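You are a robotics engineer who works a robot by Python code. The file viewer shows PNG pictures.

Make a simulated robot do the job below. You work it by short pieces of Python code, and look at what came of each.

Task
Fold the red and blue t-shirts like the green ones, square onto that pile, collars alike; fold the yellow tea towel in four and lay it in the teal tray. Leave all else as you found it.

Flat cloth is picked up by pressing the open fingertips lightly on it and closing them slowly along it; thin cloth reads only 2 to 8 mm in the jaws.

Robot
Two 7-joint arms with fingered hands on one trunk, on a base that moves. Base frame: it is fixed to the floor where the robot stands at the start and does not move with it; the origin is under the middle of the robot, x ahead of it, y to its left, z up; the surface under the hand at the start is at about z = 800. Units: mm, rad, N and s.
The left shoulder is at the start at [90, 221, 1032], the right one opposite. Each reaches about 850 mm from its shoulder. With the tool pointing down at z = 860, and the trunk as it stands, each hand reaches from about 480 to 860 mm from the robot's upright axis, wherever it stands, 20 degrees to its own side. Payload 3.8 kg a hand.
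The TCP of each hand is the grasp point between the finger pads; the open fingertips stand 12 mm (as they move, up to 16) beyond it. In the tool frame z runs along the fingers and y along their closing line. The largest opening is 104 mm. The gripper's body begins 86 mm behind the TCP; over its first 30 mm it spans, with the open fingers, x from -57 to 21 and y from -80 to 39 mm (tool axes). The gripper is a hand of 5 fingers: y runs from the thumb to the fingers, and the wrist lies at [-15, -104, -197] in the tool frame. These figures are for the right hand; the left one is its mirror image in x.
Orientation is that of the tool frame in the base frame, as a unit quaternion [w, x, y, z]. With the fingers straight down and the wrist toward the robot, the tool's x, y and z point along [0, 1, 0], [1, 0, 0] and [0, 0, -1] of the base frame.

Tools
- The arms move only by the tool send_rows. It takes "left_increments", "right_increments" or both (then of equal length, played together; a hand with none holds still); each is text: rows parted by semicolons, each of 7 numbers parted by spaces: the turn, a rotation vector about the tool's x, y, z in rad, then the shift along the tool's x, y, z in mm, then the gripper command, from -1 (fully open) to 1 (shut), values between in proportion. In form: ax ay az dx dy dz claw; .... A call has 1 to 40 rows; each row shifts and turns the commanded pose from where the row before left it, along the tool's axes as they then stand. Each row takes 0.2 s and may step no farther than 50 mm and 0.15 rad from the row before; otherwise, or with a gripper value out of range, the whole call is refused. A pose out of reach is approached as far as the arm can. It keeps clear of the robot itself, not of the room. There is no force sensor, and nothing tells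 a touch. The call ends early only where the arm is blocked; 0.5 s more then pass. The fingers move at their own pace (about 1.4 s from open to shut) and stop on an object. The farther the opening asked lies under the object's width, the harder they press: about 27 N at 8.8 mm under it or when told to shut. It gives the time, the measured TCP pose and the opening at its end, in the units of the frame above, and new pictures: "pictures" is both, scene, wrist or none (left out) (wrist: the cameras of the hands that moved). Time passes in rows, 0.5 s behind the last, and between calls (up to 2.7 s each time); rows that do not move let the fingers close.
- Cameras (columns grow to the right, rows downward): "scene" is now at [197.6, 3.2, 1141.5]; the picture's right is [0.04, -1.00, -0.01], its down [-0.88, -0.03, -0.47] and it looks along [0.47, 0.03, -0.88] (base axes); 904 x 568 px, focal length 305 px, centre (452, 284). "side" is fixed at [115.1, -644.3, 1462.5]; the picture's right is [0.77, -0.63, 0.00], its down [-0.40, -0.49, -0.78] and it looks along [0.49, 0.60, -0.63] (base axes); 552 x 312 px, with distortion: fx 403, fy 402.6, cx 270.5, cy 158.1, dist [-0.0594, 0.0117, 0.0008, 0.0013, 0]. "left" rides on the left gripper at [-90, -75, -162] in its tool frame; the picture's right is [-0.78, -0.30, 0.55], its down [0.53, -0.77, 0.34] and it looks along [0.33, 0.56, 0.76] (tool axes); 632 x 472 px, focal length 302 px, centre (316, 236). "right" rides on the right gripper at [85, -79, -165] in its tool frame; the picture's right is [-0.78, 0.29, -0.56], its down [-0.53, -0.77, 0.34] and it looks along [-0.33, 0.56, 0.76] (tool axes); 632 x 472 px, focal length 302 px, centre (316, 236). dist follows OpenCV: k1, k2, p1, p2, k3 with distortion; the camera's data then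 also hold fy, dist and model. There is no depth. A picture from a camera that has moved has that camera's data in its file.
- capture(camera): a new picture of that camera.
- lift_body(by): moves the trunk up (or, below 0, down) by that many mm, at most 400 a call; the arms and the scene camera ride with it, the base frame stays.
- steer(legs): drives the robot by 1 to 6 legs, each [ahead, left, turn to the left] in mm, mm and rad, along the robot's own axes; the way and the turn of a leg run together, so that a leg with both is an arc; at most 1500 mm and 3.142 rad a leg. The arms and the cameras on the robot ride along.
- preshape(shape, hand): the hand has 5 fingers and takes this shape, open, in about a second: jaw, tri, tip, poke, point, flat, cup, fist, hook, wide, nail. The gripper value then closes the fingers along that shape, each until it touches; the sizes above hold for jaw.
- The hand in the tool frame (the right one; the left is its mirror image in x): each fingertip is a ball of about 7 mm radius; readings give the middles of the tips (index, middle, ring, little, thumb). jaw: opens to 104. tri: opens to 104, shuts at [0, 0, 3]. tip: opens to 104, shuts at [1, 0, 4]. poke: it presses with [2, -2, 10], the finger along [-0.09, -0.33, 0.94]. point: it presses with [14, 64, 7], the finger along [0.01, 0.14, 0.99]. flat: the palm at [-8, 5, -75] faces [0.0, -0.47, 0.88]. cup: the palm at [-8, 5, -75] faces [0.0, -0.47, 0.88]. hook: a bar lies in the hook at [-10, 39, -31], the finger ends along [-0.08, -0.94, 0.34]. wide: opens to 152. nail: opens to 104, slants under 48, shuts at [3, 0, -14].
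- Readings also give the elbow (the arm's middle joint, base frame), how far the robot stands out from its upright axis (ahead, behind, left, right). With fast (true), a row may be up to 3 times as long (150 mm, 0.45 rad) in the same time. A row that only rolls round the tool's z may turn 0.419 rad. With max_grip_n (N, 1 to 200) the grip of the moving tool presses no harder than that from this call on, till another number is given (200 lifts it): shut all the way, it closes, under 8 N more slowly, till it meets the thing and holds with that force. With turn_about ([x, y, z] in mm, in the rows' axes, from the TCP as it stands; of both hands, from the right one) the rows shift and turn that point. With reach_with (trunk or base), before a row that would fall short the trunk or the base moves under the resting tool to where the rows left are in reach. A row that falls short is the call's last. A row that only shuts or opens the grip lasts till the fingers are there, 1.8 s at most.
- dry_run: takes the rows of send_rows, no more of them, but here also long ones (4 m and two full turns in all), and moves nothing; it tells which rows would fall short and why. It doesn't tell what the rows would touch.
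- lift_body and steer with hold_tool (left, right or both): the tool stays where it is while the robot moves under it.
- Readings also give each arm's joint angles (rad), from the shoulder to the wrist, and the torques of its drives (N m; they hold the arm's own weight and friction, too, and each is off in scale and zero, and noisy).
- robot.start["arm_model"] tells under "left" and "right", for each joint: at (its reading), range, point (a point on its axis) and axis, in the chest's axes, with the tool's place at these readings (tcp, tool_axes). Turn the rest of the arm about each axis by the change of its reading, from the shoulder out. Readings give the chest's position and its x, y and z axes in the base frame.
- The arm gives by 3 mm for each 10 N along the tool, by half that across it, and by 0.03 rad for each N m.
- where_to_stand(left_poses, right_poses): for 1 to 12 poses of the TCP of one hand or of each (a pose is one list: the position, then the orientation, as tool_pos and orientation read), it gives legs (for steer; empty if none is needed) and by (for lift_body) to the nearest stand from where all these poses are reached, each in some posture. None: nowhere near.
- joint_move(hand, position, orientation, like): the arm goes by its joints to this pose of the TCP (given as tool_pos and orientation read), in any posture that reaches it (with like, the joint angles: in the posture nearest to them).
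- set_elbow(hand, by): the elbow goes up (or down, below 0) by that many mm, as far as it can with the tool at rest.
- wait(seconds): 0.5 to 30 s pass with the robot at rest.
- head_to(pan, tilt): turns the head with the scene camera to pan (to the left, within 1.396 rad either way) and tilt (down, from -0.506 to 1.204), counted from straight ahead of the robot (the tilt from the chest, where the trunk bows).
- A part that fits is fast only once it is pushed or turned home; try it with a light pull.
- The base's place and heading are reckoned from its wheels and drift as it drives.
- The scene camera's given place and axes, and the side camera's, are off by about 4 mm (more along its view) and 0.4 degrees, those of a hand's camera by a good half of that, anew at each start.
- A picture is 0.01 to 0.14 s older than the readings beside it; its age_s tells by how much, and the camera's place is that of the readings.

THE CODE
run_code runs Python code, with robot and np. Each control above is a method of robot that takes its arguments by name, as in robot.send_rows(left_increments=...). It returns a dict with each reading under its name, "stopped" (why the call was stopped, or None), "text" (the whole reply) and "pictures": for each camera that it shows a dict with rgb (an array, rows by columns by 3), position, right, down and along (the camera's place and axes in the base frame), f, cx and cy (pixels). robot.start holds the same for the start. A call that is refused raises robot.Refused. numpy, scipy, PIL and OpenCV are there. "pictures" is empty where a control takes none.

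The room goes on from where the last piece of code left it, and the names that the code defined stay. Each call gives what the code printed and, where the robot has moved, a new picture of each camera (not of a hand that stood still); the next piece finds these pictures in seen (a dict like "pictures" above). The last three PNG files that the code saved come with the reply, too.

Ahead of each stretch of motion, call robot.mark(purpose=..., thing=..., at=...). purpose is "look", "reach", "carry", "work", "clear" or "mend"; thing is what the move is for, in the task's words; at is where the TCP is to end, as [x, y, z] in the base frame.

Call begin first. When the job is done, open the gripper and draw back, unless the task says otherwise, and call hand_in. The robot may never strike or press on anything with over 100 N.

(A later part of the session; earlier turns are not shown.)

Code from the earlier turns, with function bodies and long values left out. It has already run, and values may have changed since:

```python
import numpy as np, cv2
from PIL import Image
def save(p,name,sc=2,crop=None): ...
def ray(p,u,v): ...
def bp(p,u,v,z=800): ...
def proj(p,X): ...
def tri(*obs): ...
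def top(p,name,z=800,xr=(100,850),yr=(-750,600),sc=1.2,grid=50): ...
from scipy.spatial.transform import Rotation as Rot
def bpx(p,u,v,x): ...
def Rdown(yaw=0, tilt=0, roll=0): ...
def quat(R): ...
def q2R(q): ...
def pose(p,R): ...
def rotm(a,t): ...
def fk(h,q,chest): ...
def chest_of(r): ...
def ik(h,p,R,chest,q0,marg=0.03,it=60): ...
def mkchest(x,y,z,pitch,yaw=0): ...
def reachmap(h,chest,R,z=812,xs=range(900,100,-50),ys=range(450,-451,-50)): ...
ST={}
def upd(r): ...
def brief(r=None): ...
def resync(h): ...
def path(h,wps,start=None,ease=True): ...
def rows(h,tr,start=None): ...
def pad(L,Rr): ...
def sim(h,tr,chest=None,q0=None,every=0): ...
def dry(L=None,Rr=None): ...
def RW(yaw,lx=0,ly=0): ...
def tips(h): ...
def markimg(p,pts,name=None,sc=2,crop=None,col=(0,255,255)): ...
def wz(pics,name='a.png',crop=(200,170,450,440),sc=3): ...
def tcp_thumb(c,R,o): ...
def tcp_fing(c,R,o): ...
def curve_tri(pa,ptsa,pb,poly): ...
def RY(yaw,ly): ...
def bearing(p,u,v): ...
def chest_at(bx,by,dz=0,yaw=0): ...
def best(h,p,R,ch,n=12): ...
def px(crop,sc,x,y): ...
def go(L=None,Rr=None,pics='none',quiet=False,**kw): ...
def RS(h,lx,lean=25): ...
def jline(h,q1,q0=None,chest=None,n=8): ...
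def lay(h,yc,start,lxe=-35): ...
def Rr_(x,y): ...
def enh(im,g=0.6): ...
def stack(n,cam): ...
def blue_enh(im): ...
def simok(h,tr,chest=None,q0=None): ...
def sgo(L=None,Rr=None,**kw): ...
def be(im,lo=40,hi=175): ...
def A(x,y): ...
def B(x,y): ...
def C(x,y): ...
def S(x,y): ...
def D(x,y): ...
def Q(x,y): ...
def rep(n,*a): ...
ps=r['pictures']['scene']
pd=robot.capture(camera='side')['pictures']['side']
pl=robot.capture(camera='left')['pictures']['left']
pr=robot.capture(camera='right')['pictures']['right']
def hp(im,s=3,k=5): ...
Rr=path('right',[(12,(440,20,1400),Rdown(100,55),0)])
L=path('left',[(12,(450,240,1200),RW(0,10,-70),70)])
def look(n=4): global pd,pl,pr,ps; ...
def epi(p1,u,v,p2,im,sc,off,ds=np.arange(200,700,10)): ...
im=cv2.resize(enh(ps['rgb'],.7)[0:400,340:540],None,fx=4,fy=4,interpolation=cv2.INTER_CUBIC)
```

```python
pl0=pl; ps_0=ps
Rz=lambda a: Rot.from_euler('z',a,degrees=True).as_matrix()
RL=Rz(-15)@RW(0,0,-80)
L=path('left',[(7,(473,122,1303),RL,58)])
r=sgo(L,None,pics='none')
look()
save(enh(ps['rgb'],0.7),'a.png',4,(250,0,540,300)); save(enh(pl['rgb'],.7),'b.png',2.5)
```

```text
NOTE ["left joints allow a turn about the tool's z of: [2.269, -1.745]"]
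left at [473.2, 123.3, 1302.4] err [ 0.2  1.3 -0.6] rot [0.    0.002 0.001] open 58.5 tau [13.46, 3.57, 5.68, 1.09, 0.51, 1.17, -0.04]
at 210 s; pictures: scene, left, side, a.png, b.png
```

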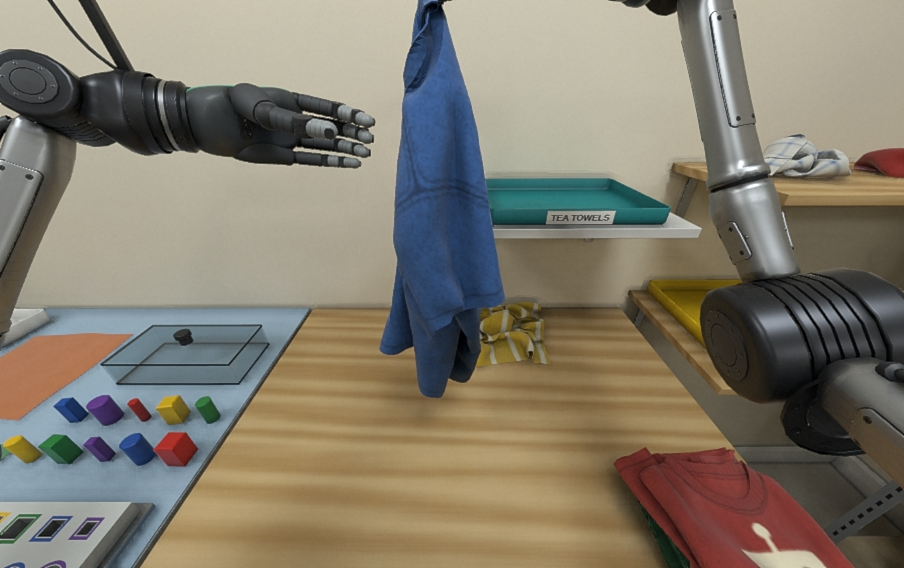

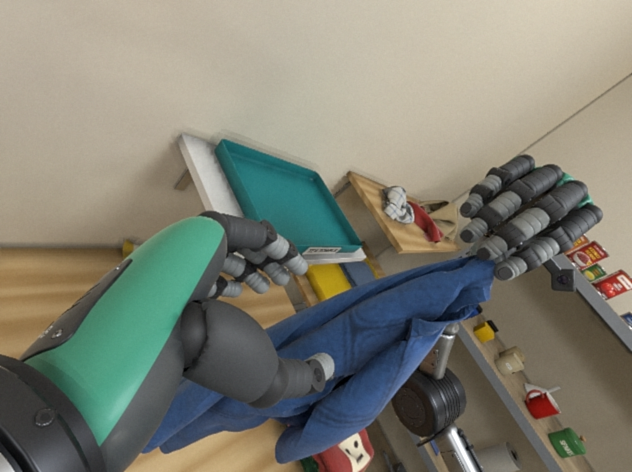

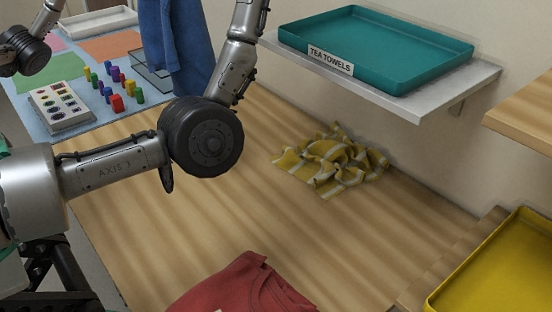

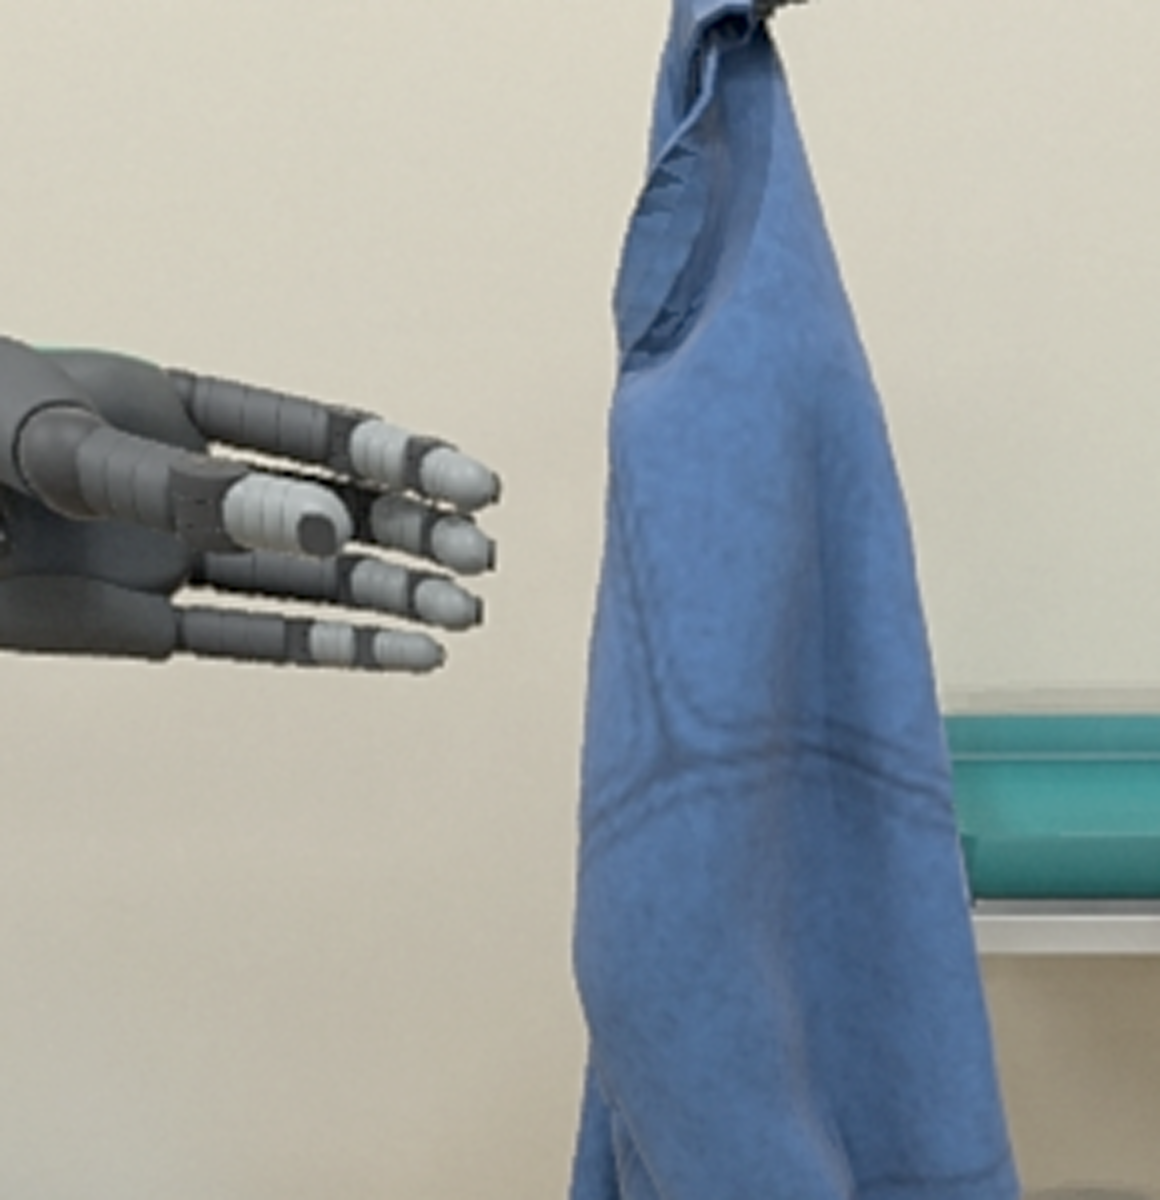

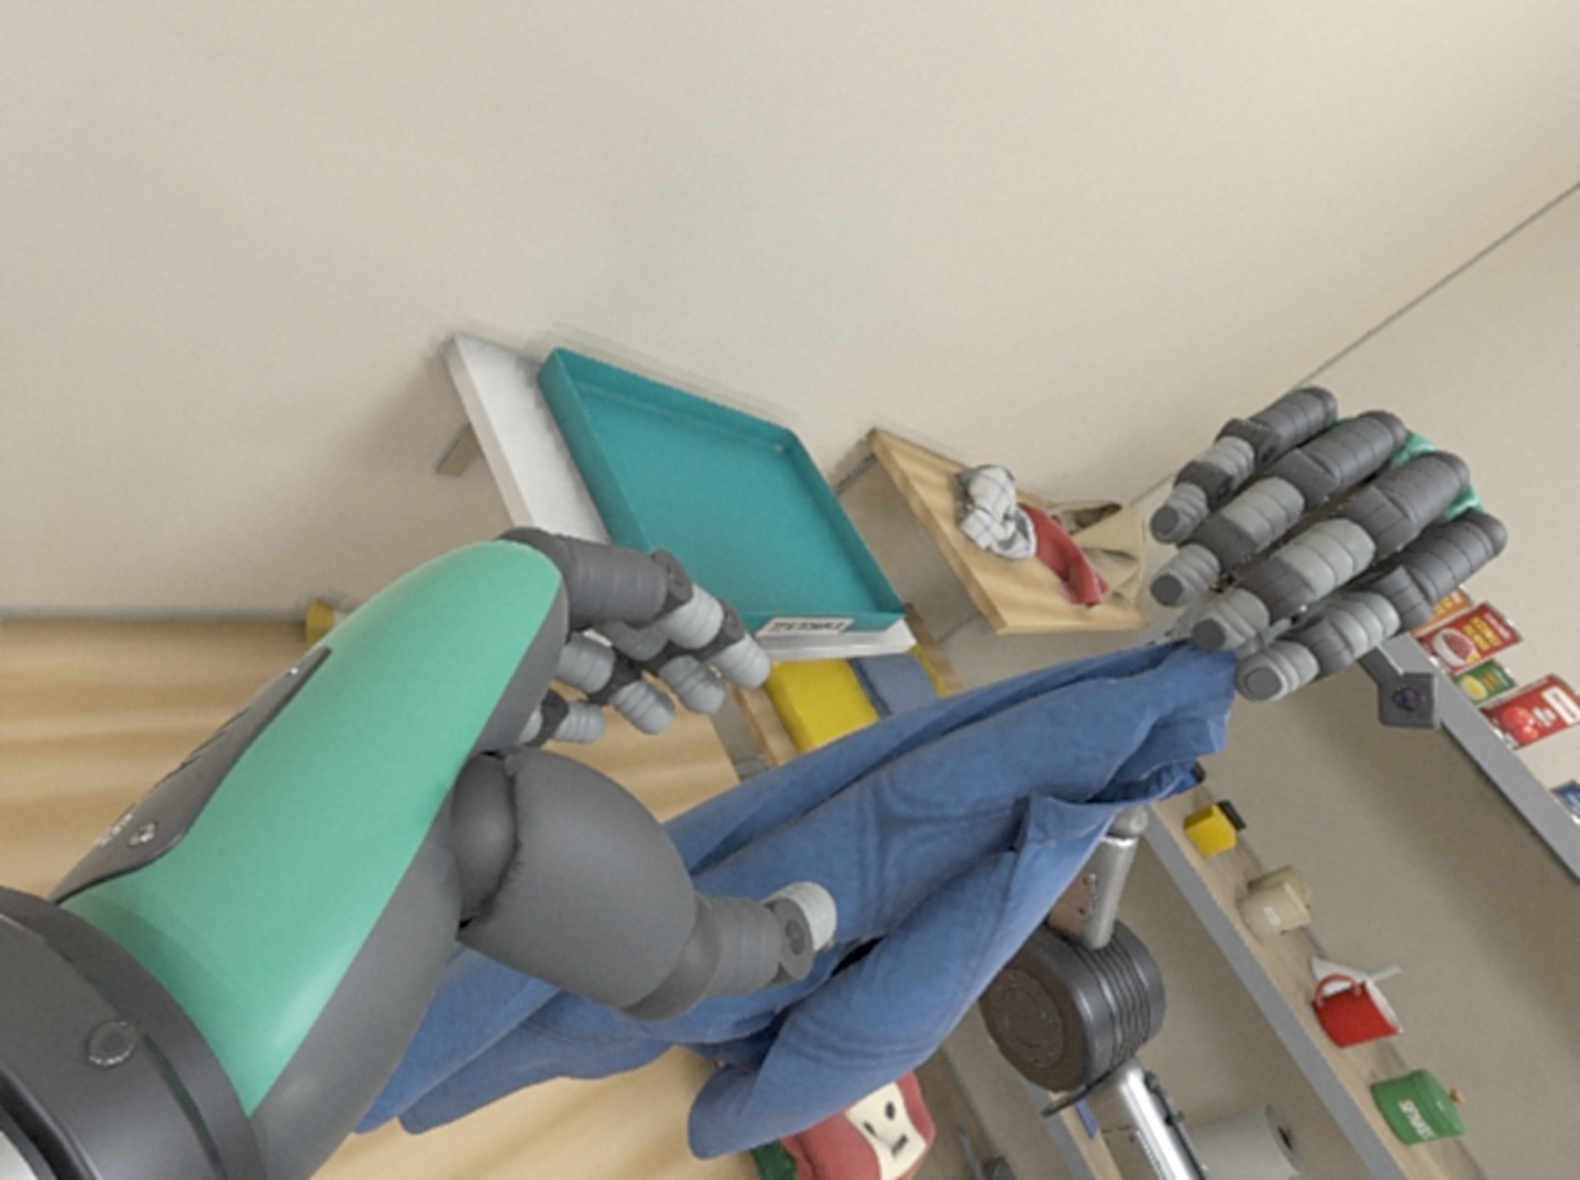

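```python
def L0(x,y): return (pl0,400+x/6-0.5+3,140+y/6-0.5+1)
def L1(x,y): return (pl,x/2.5-0.5+3,y/2.5-0.5+1)
print('junction',tri(L0(778,600),L1(884,818)))
print('armhole far end',tri(L0(705,545),L1(862,778)))
print('armhole near end',tri(L0(795,880),L1(868,935)))
print('near neck pt',tri(L0(1160,440),L1(1030,798)))
print('near junction',tri(L0(1030,1140),L1(935,1048)))
print('P fold sil',tri(L0(640,490),L1(850,722)))
print('near cuff',tri((pl0,1160/2.5+3,1040/2.5),L1(710,1155)))
save(hp(pl['rgb'].astype(float),4,3),'b.png',6,(270,230,510,440))
print(tips('left').round(),ST['right_opening'])
```

```text
junction (array([ 452.9,   59.4, 1293.3]), [array([-0.9, -0.2]), array([0.7, 0.4])])
armhole far end (array([ 466.8,   57.6, 1292.7]), [array([-1.7, -0.4]), array([1.4, 0.8])])
armhole near end (array([ 424.4,   57.9, 1265.3]), [array([-0.9, -0.2]), array([0.7, 0.4])])
near neck pt (array([ 437.1,   52.5, 1336.2]), [array([0.2, 0.1]), array([-0.1, -0.1])])
near junction (array([ 385.2,   44.4, 1258. ]), [array([0.6, 0.2]), array([-0.4, -0.3])])
P fold sil (array([ 486.4,   42.8, 1291.4]), [array([-2.7, -0.7]), array([2.3, 1.4])])
near cuff (array([ 378.4,   33. , 1122.9]), [array([1.3, 0.7]), array([-1. , -0.7])])
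[[ 507.  110. 1308.]
 [ 508.  112. 1291.]
 [ 510.  118. 1276.]
 [ 516.  132. 1262.]
 [ 438.  130. 1302.]] 0.0
at 210 s; pictures: b.png
```

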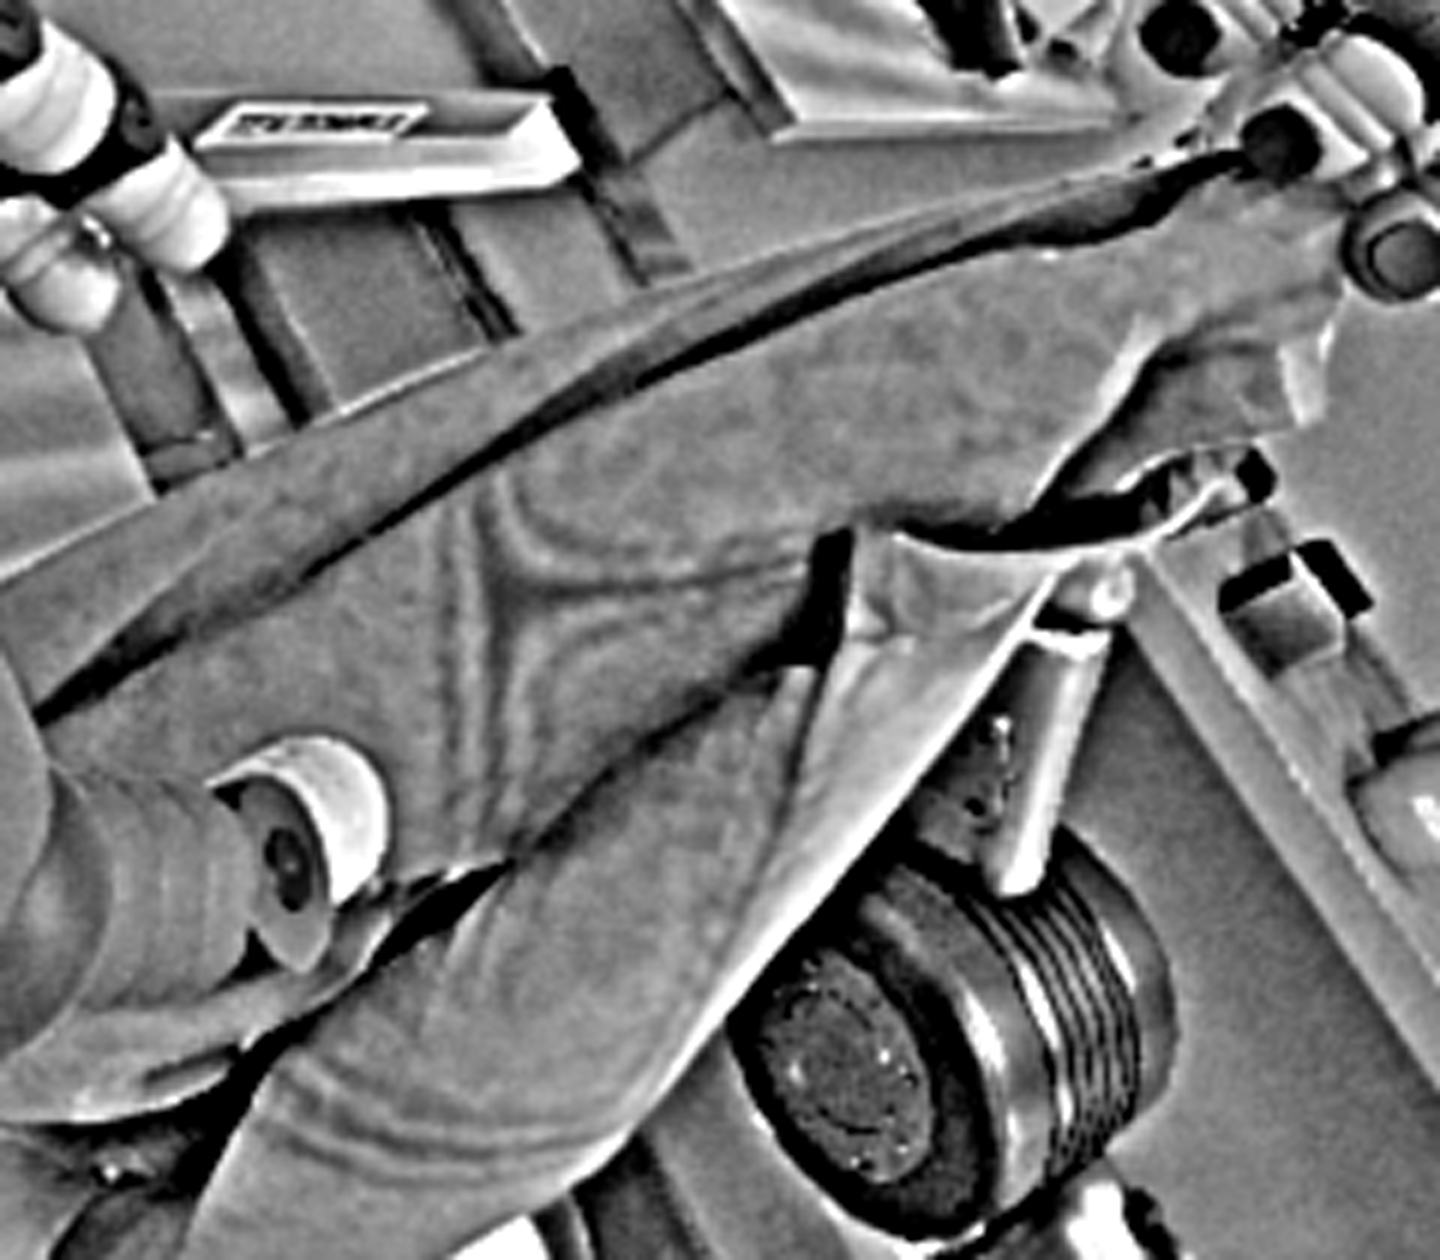

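```python
pl1=pl
RL=Rz(-42)@RW(0,0,-80); o=46
p=tcp_fing((497,90,1302),RL,o); print(p)
L=path('left',[(5,p,RL,o)])
r=sgo(L,None,pics='none')
pl=robot.capture(camera='left')['pictures']['left']; ps=robot.capture(camera='scene')['pictures']['scene']
save(enh(pl['rgb'],.7),'b.png',4,(200,200,560,472)); print(tips('left').round(), pl['position'])
```

```text
[ 477.34151527  113.00133733 1302.69459271]
NOTE ["left joints allow a turn about the tool's z of: [1.571, -1.047]"]
left at [477.4, 114.1, 1301.9] err [ 0.1  1.1 -0.8] rot [-0.001  0.002  0.001] open 45.9 tau [17.0, 2.23, 3.82, 2.79, 0.89, 0.99, -0.1]
[[ 497.   90. 1307.]
 [ 499.   93. 1290.]
 [ 503.   96. 1275.]
 [ 514.  107. 1262.]
 [ 452.  133. 1302.]] [ 513.9  269.8 1426.8]
at 211 s; pictures: scene, left, side, b.png
```

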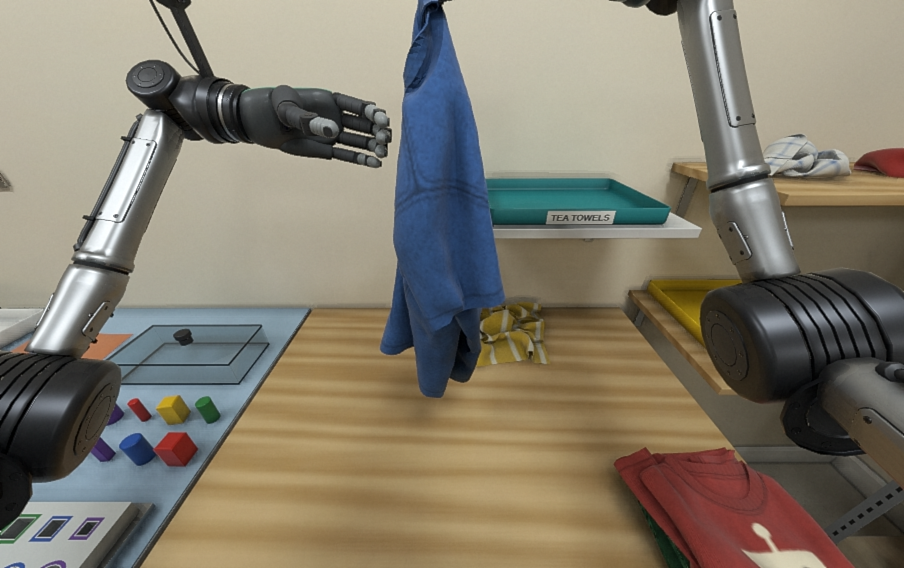

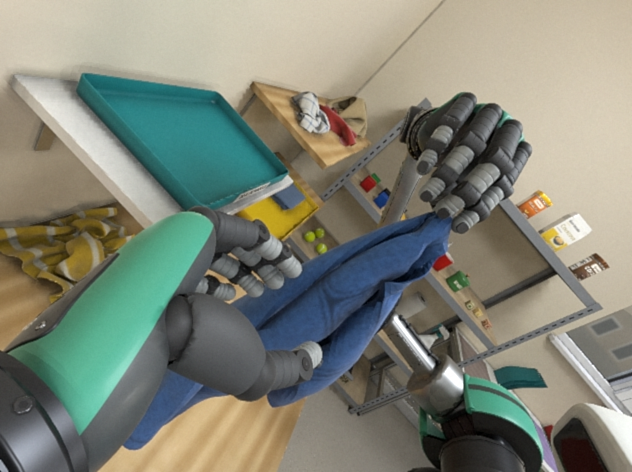

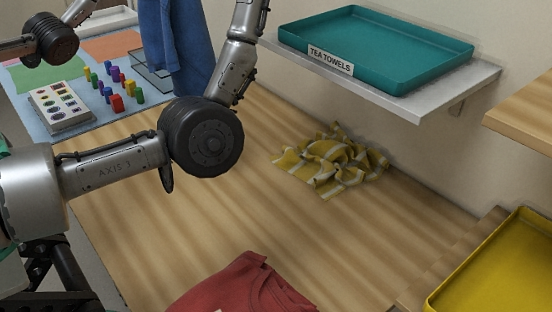

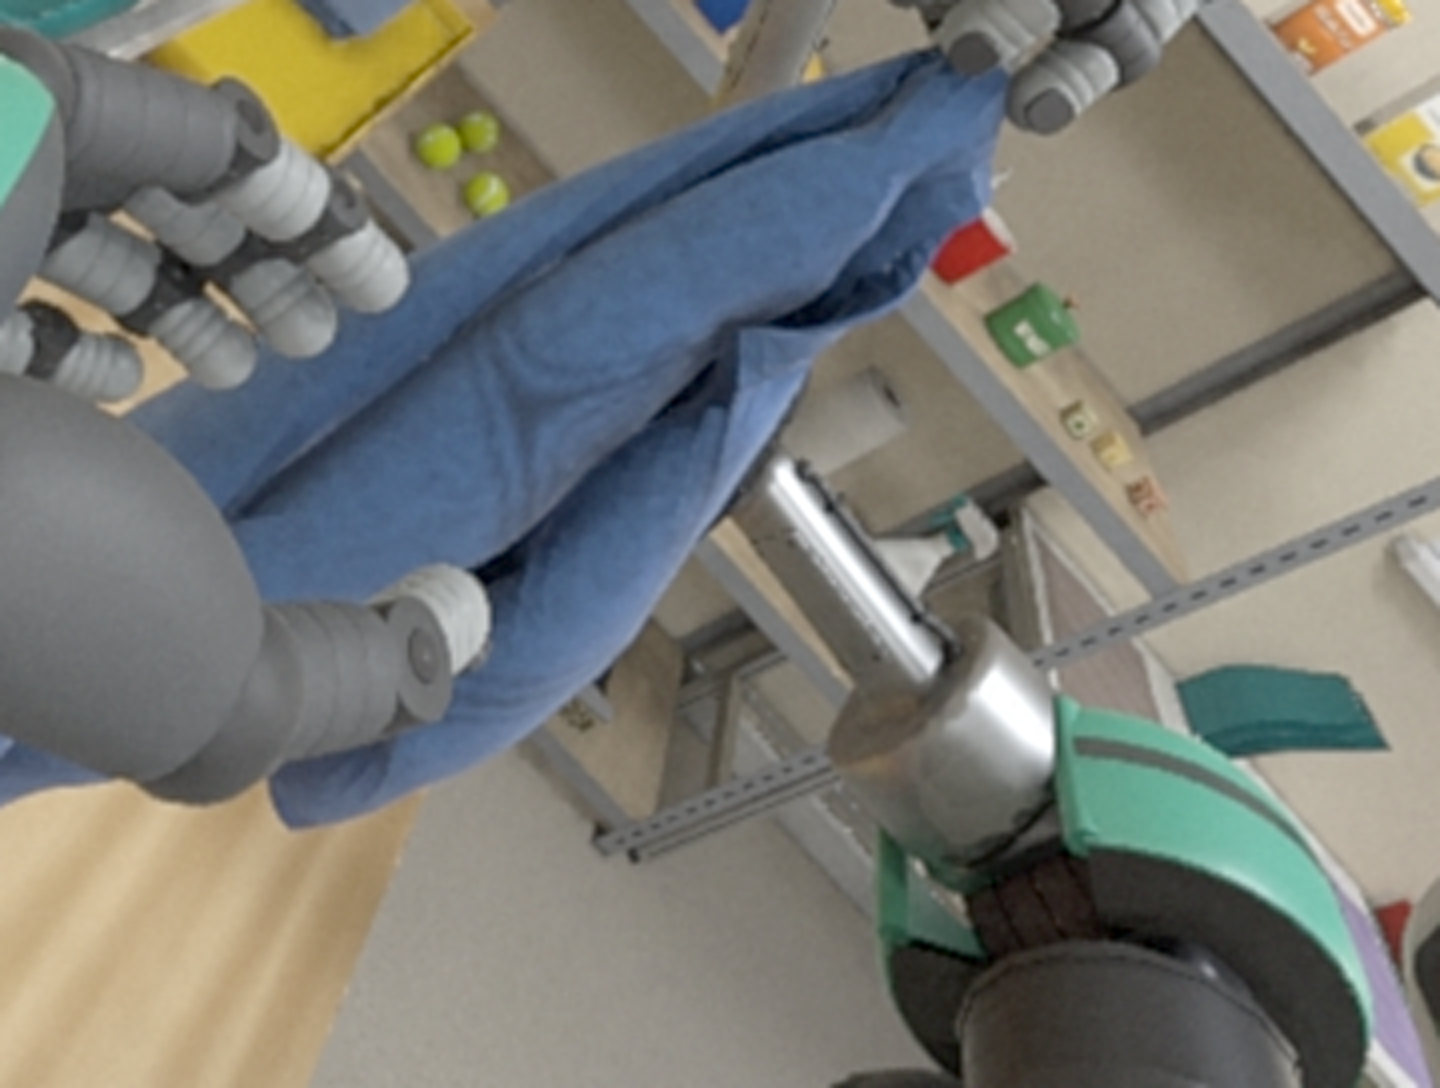

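```python
def sh(p,du=3,dv=1):
    q=dict(p); q['cx']=p['cx']-du; q['cy']=p['cy']-dv; return q
ims=[enh(top(sh(p),None,1293,(400,520),(0,120),6,20),0.7) for p in (pl1,pl)]
Image.fromarray(np.hstack(ims)).save('a.png')
def L2(x,y): return (pl,200+x/4-0.5+3,200+y/4-0.5+1)
def L1b(x,y): return (pl1,270+x/6-0.5+3,230+y/6-0.5+1)
print(tri(L1b(510,595),L2(530,410)), tri(L1b(485,475),L2(490,335)))
```

```text
(array([ 451.3,   64.3, 1295.9]), [array([-0.1,  0. ]), array([ 0.1, -0.1])]) (array([ 466.9,   56.7, 1296.7]), [array([-0.6,  0.2]), array([ 0.5, -0.4])])
at 211 s; pictures: a.png
```

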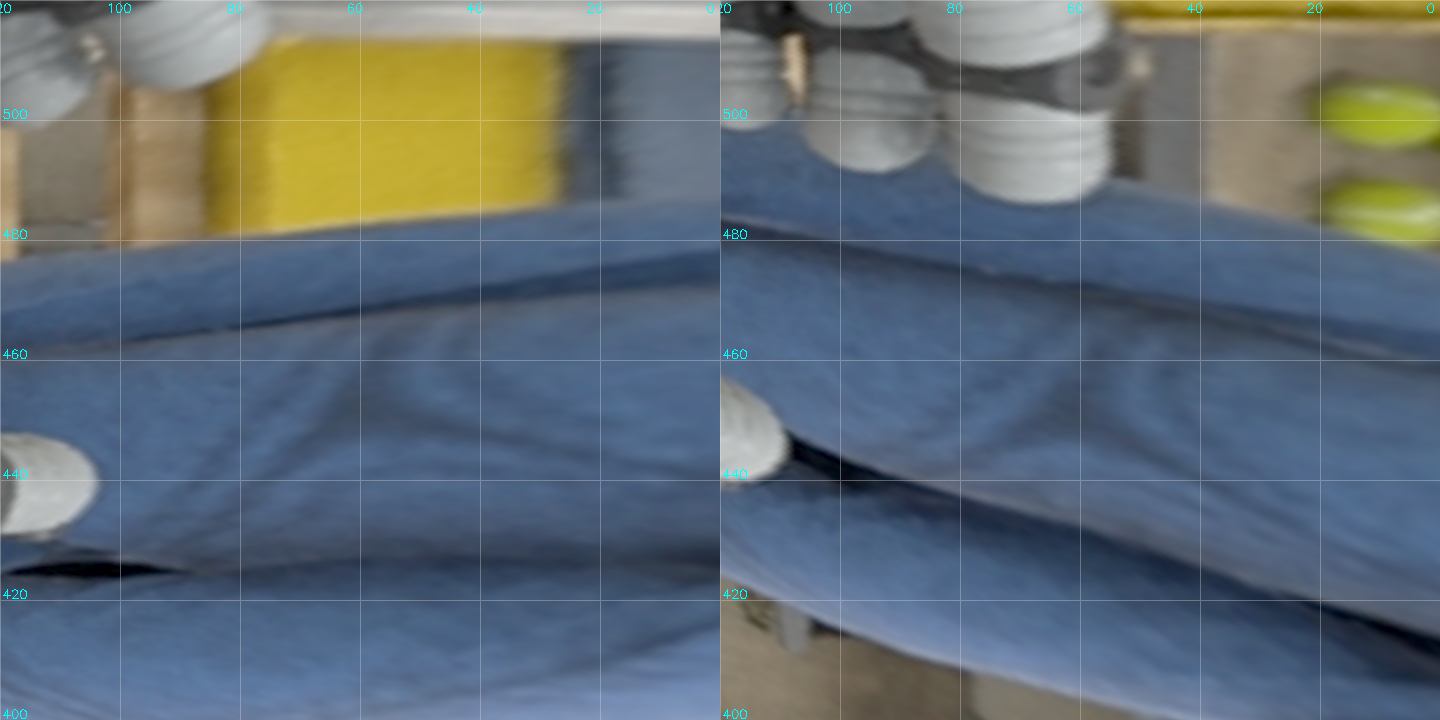

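```python
RL=Rz(-13)@RW(0,0,-80); o=49
robot.mark(purpose='reach',thing='blue t-shirt',at=[447,40,1299])
L=path('left',[(4,(456,86,1303),RL,o),(4,(448,44,1299),RL,o),(7,(447,39,1299),RL,0)])
L+=[L[-1]]*2
r=sgo(L,None,pics='none',max_grip_n=14)
pl=robot.capture(camera='left')['pictures']['left']; ps=robot.capture(camera='scene')['pictures']['scene']
save(enh(pl['rgb'],.7),'b.png',4,(200,200,560,472)); save(enh(ps['rgb'],0.7),'a.png',4,(300,0,540,250)); print(tips('left').round())
```

```text
NOTE ["left joints allow a turn about the tool's z of: [2.793, -2.443]"]
left at [446.8, 40.6, 1297.7] err [-0.2  1.6 -1.3] rot [ 0.002  0.001 -0.001] open 12.9 tau [12.85, 2.54, 6.28, 0.39, 0.2, 1.25, -0.03]
[[ 458.   34. 1303.]
 [ 458.   37. 1286.]
 [ 456.   42. 1271.]
 [ 461.   58. 1258.]
 [ 442.   42. 1299.]]
at 215 s; pictures: scene, left, side, b.png, a.png
```

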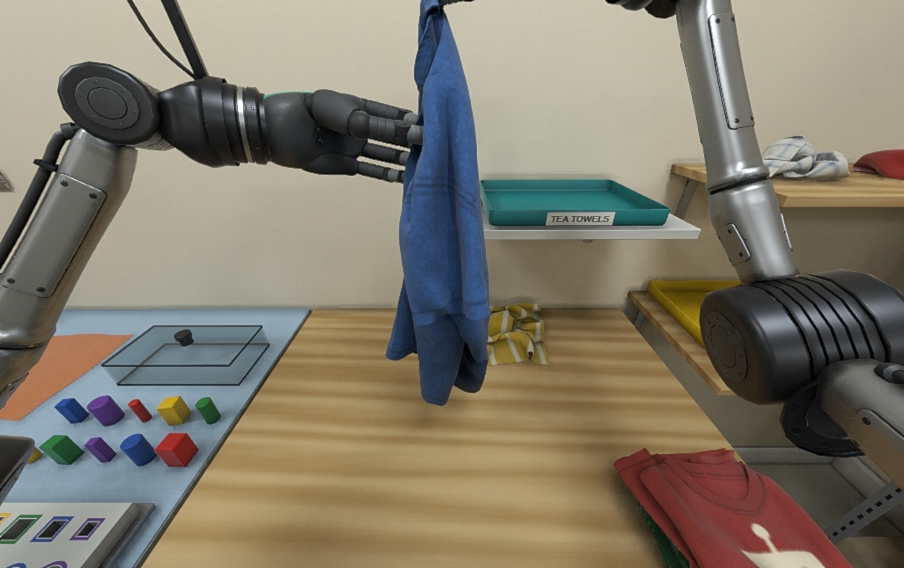

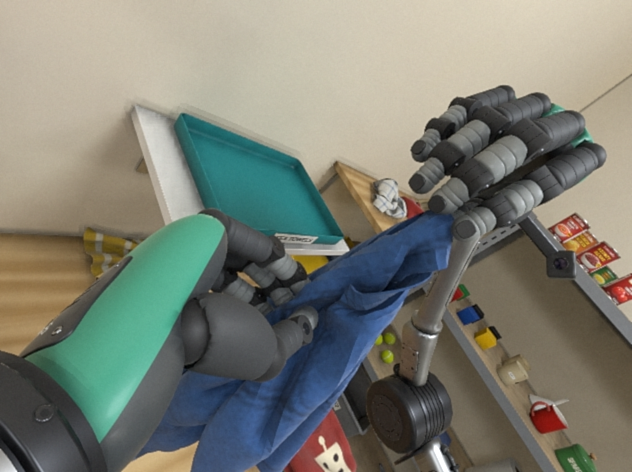

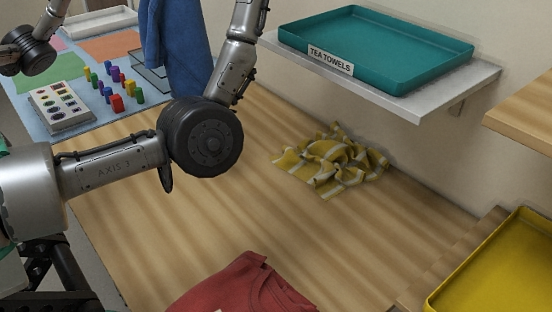

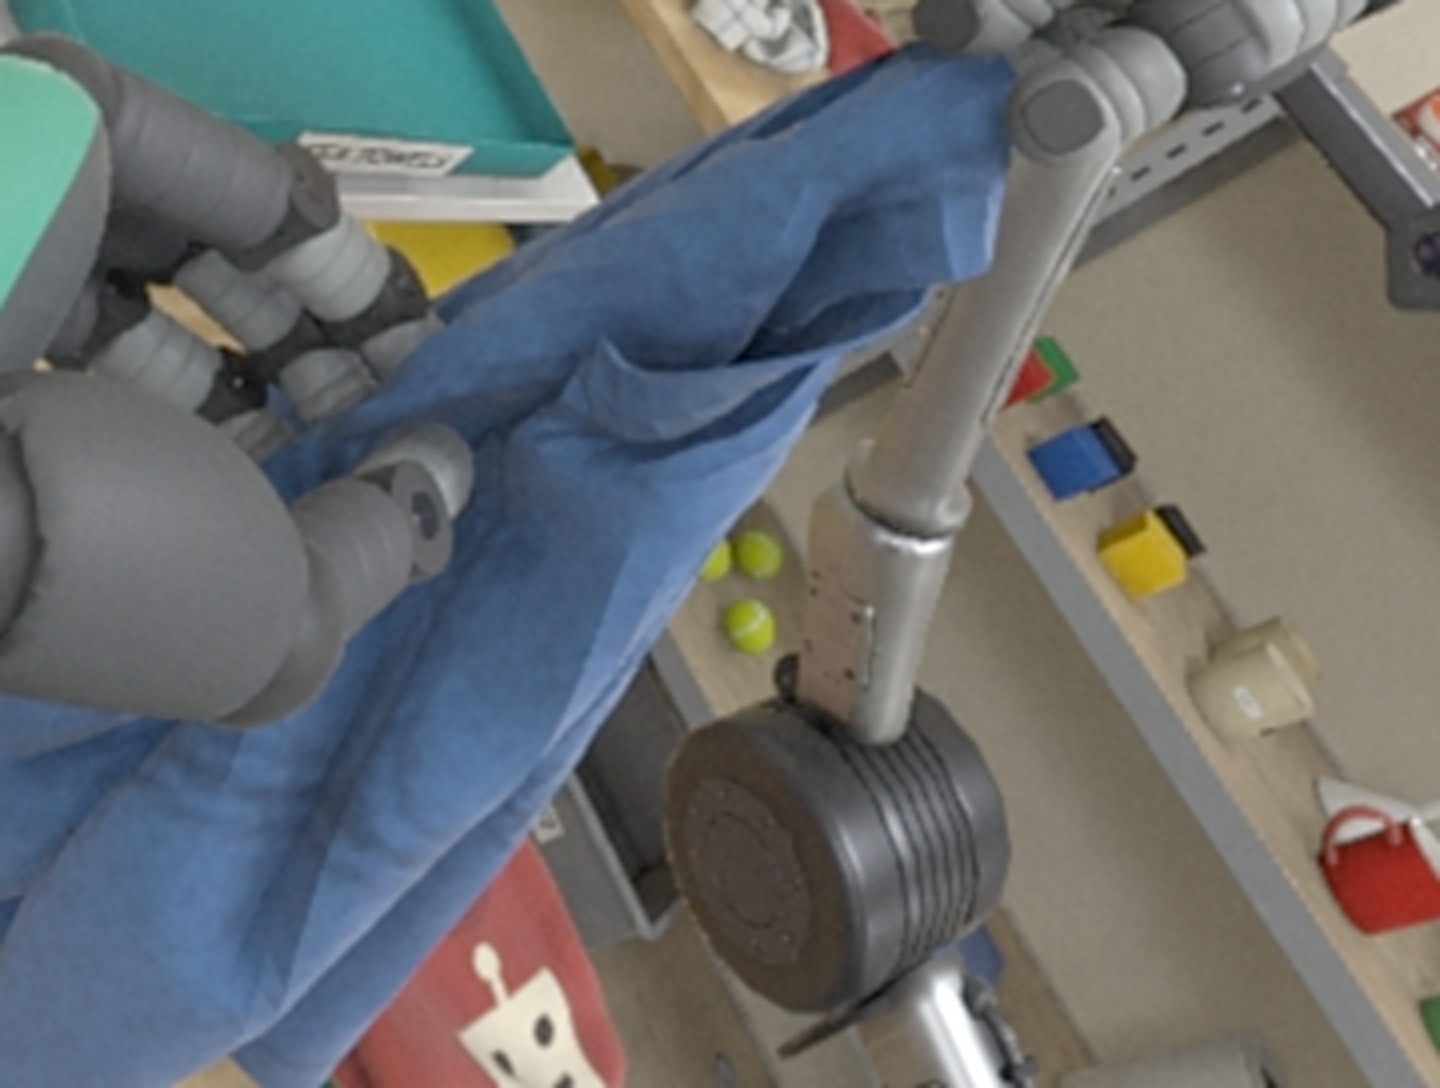

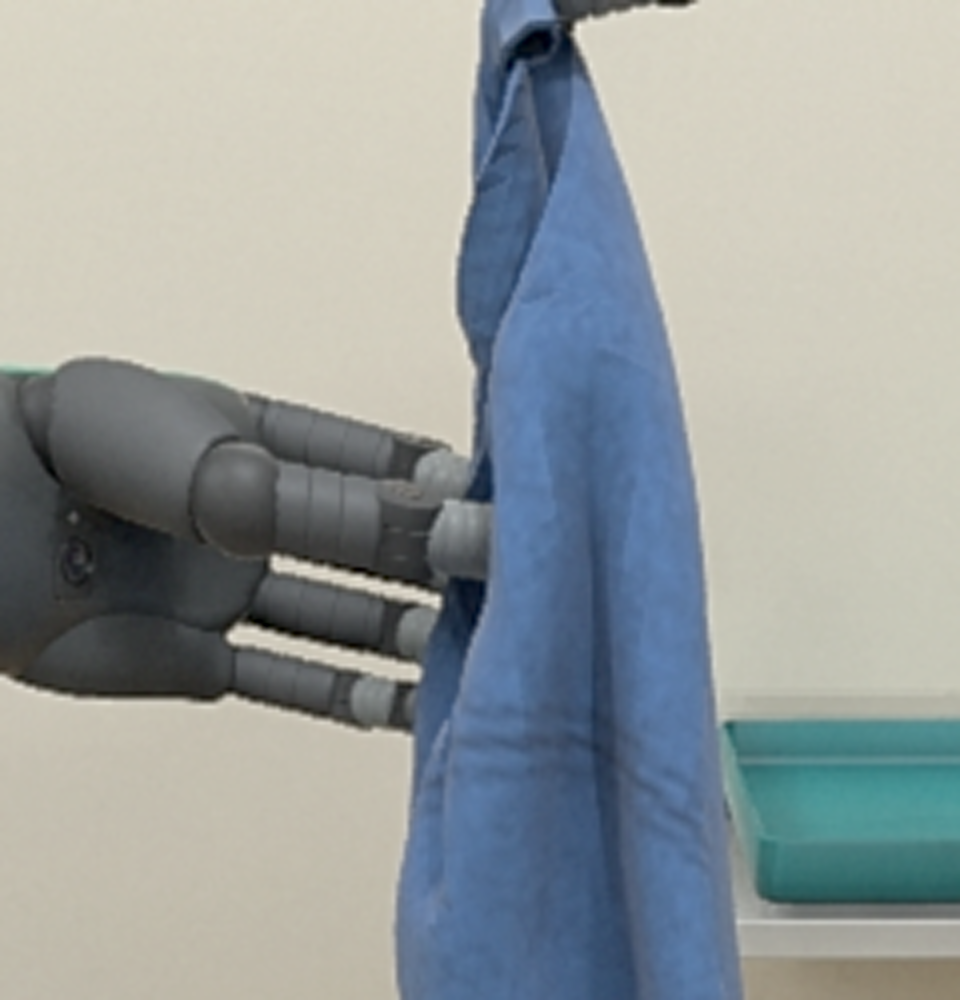

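```python
RL=Rz(-5)@RW(0,15,-65)
robot.mark(purpose='work',thing='blue t-shirt',at=[440,115,1365])
L=path('left',[(6,(440,112,1362),RL,0)])
r=sgo(L,None,pics='none')
pl=robot.capture(camera='left')['pictures']['left']; ps=robot.capture(camera='scene')['pictures']['scene']
save(enh(pl['rgb'],.7),'b.png',4,(200,200,560,472)); save(enh(ps['rgb'],0.7),'a.png',3,(250,0,600,420)); print(tips('left').round())
```

```text
NOTE ["left joints allow a turn about the tool's z of: [2.618, -2.443]"]
left at [439.6, 113.8, 1360.7] err [-0.4  1.8 -1.3] rot [ 0.002  0.005 -0.002] open 4.4 tau [11.36, 3.36, 5.6, -0.53, -0.03, 1.48, 0.09]
[[ 450.  106. 1367.]
 [ 452.  114. 1352.]
 [ 453.  124. 1337.]
 [ 458.  142. 1330.]
 [ 434.  112. 1361.]]
at 217 s; pictures: scene, left, side, b.png, a.png
```

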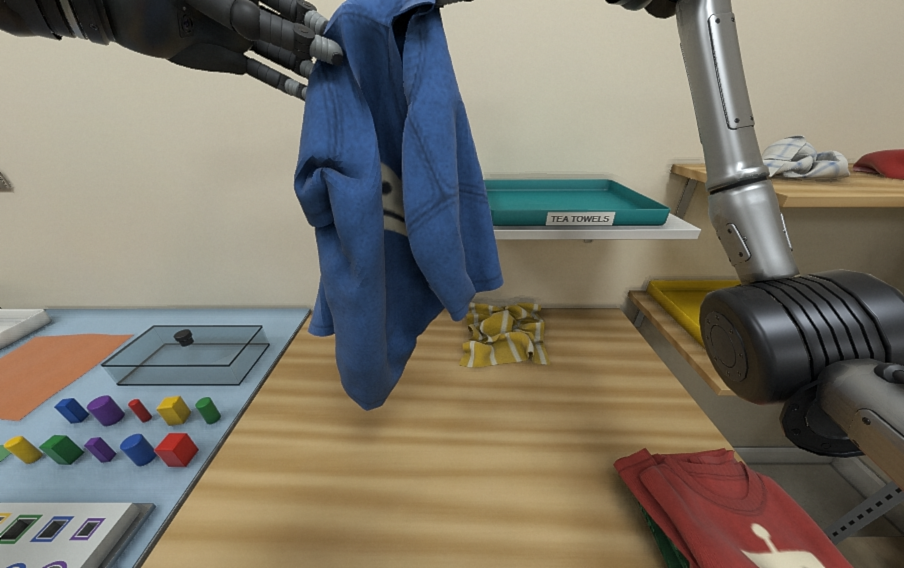

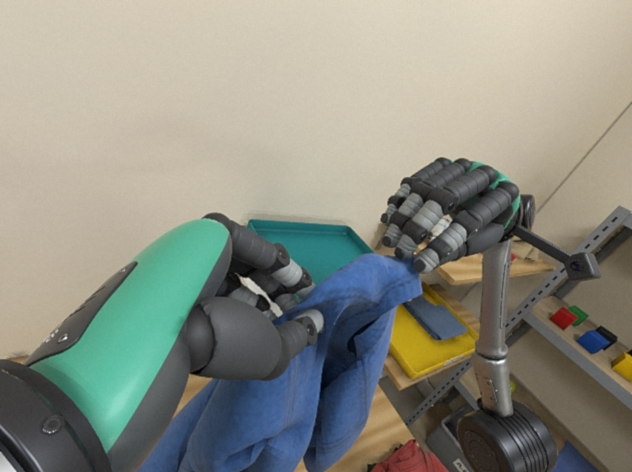

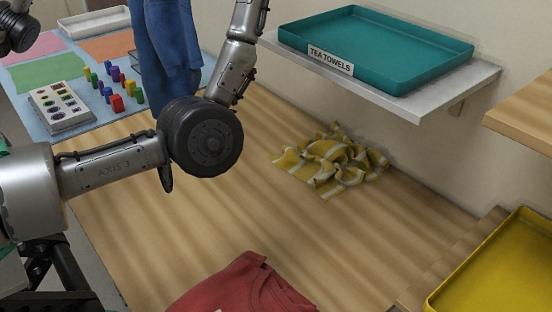

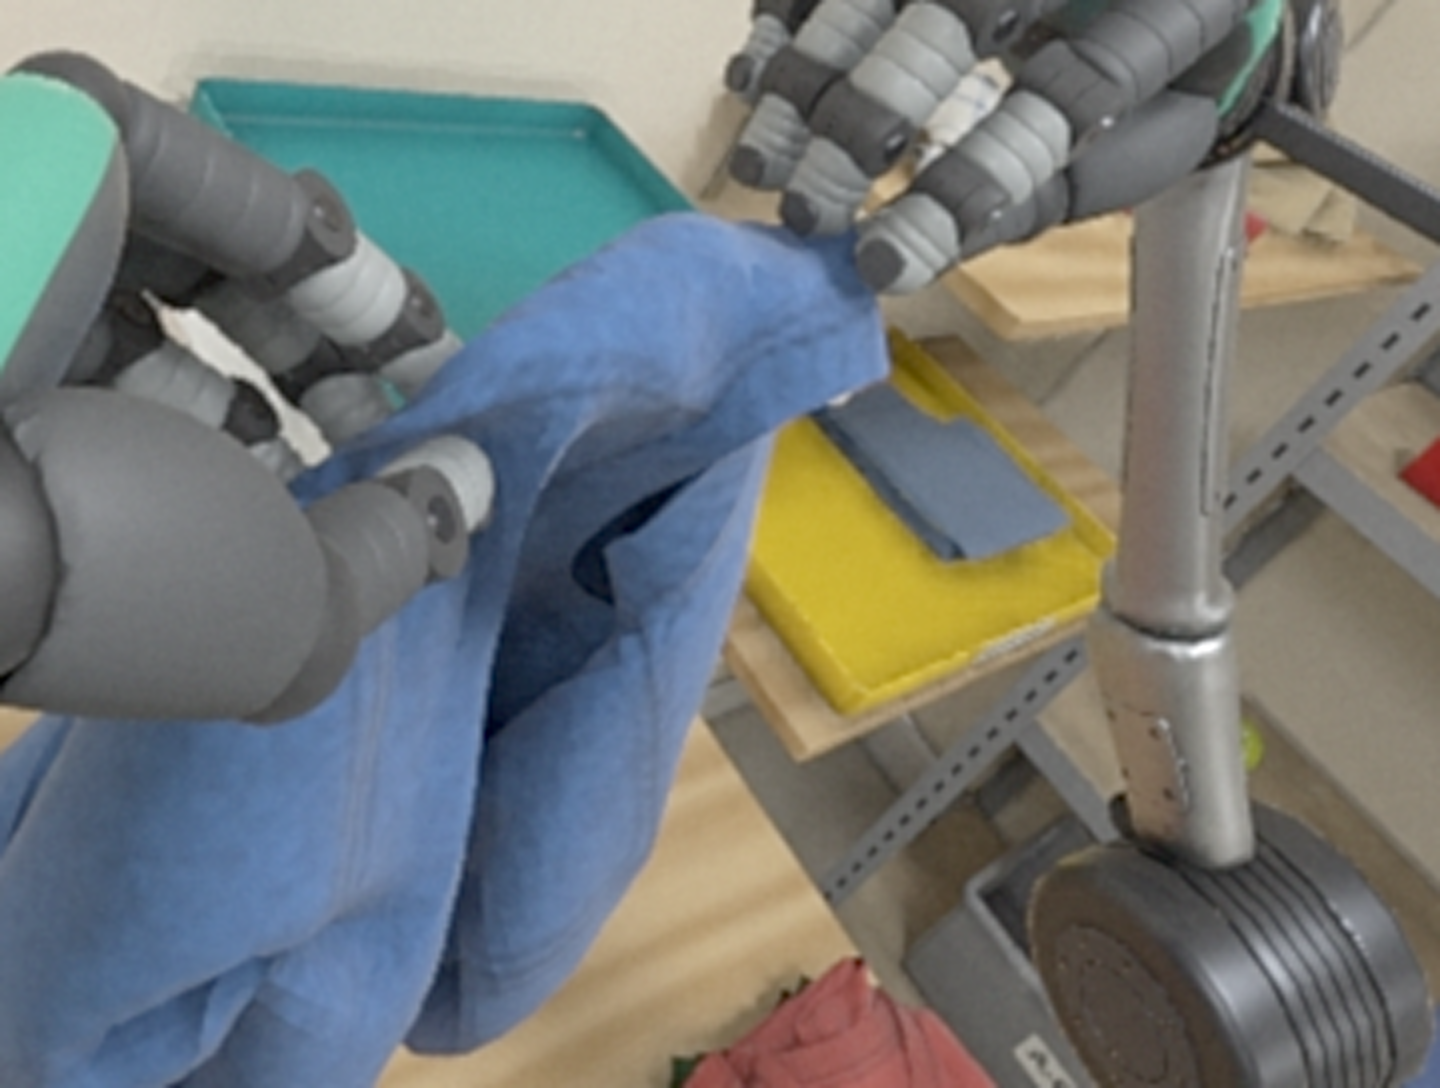

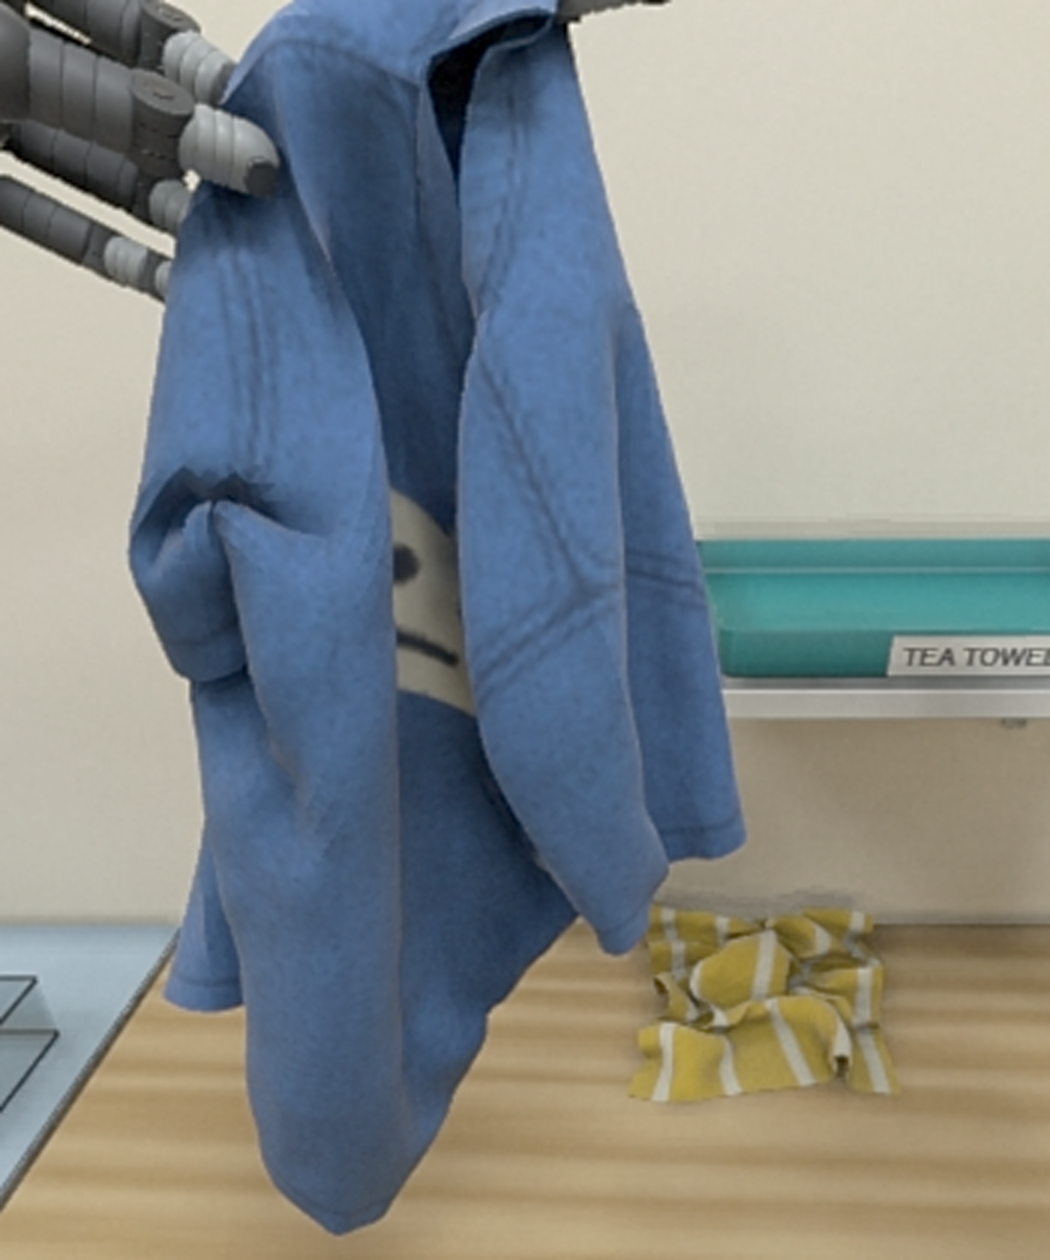

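```python
RL=RW(0,42,-30)
L=path('left',[(8,(450,100,1400),RL,0)])
Rr=path('right',[(5,(435,22,1335),Rdown(95,55),0),(3,(433,18,1325),Rdown(92,55),40),(12,(430,-70,1150),RW(0,10,70),60)])
print(simok('left',L),simok('right',Rr),rows('right',Rr)[1],rows('left',L)[1])
robot.mark(purpose='reach',thing='blue t-shirt',at=[430,-70,1150])
r=sgo(L,Rr,pics='none')
look()
save(enh(pr['rgb'],.7),'b.png',2.5); save(enh(ps['rgb'],0.7),'a.png',3,(250,0,650,440)); print(ST['left_opening'])
```

```text
([], array([ 1.75208692,  0.79102434, -0.64198622,  2.05893172,  1.03347842,
       -1.36194289,  1.10155462]), np.float64(1133.9173072576475)) ([], array([ 0.40619427,  0.88907434, -0.06749015,  2.34198532,  1.33178441,
       -0.79729926,  1.13358988]), np.float64(999.4699285829147)) [np.float64(25.742690442575334), np.float64(0.121108442708952)] [np.float64(6.339329875584989), np.float64(0.12409883945628607)]
NOTE ["left joints allow a turn about the tool's z of: [3.491, -2.269]", "right joints allow a turn about the tool's z of: [2.094, -3.665]"]
left at [450.1, 102.4, 1399.0] err [ 0.1  2.4 -1. ] rot [-0.002  0.002  0.001] open 3.3 tau [12.13, 0.39, 6.2, -3.05, -0.87, 1.17, 0.05]
right at [431.0, -68.6, 1149.4] err [ 1.   1.4 -0.6] rot [ 0.     0.004 -0.   ] open 58.8 tau [8.17, 6.69, 4.97, 1.75, 0.11, 0.84, 0.08]
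3.3
at 222 s; pictures: scene, right, left, side, b.png, a.png
```

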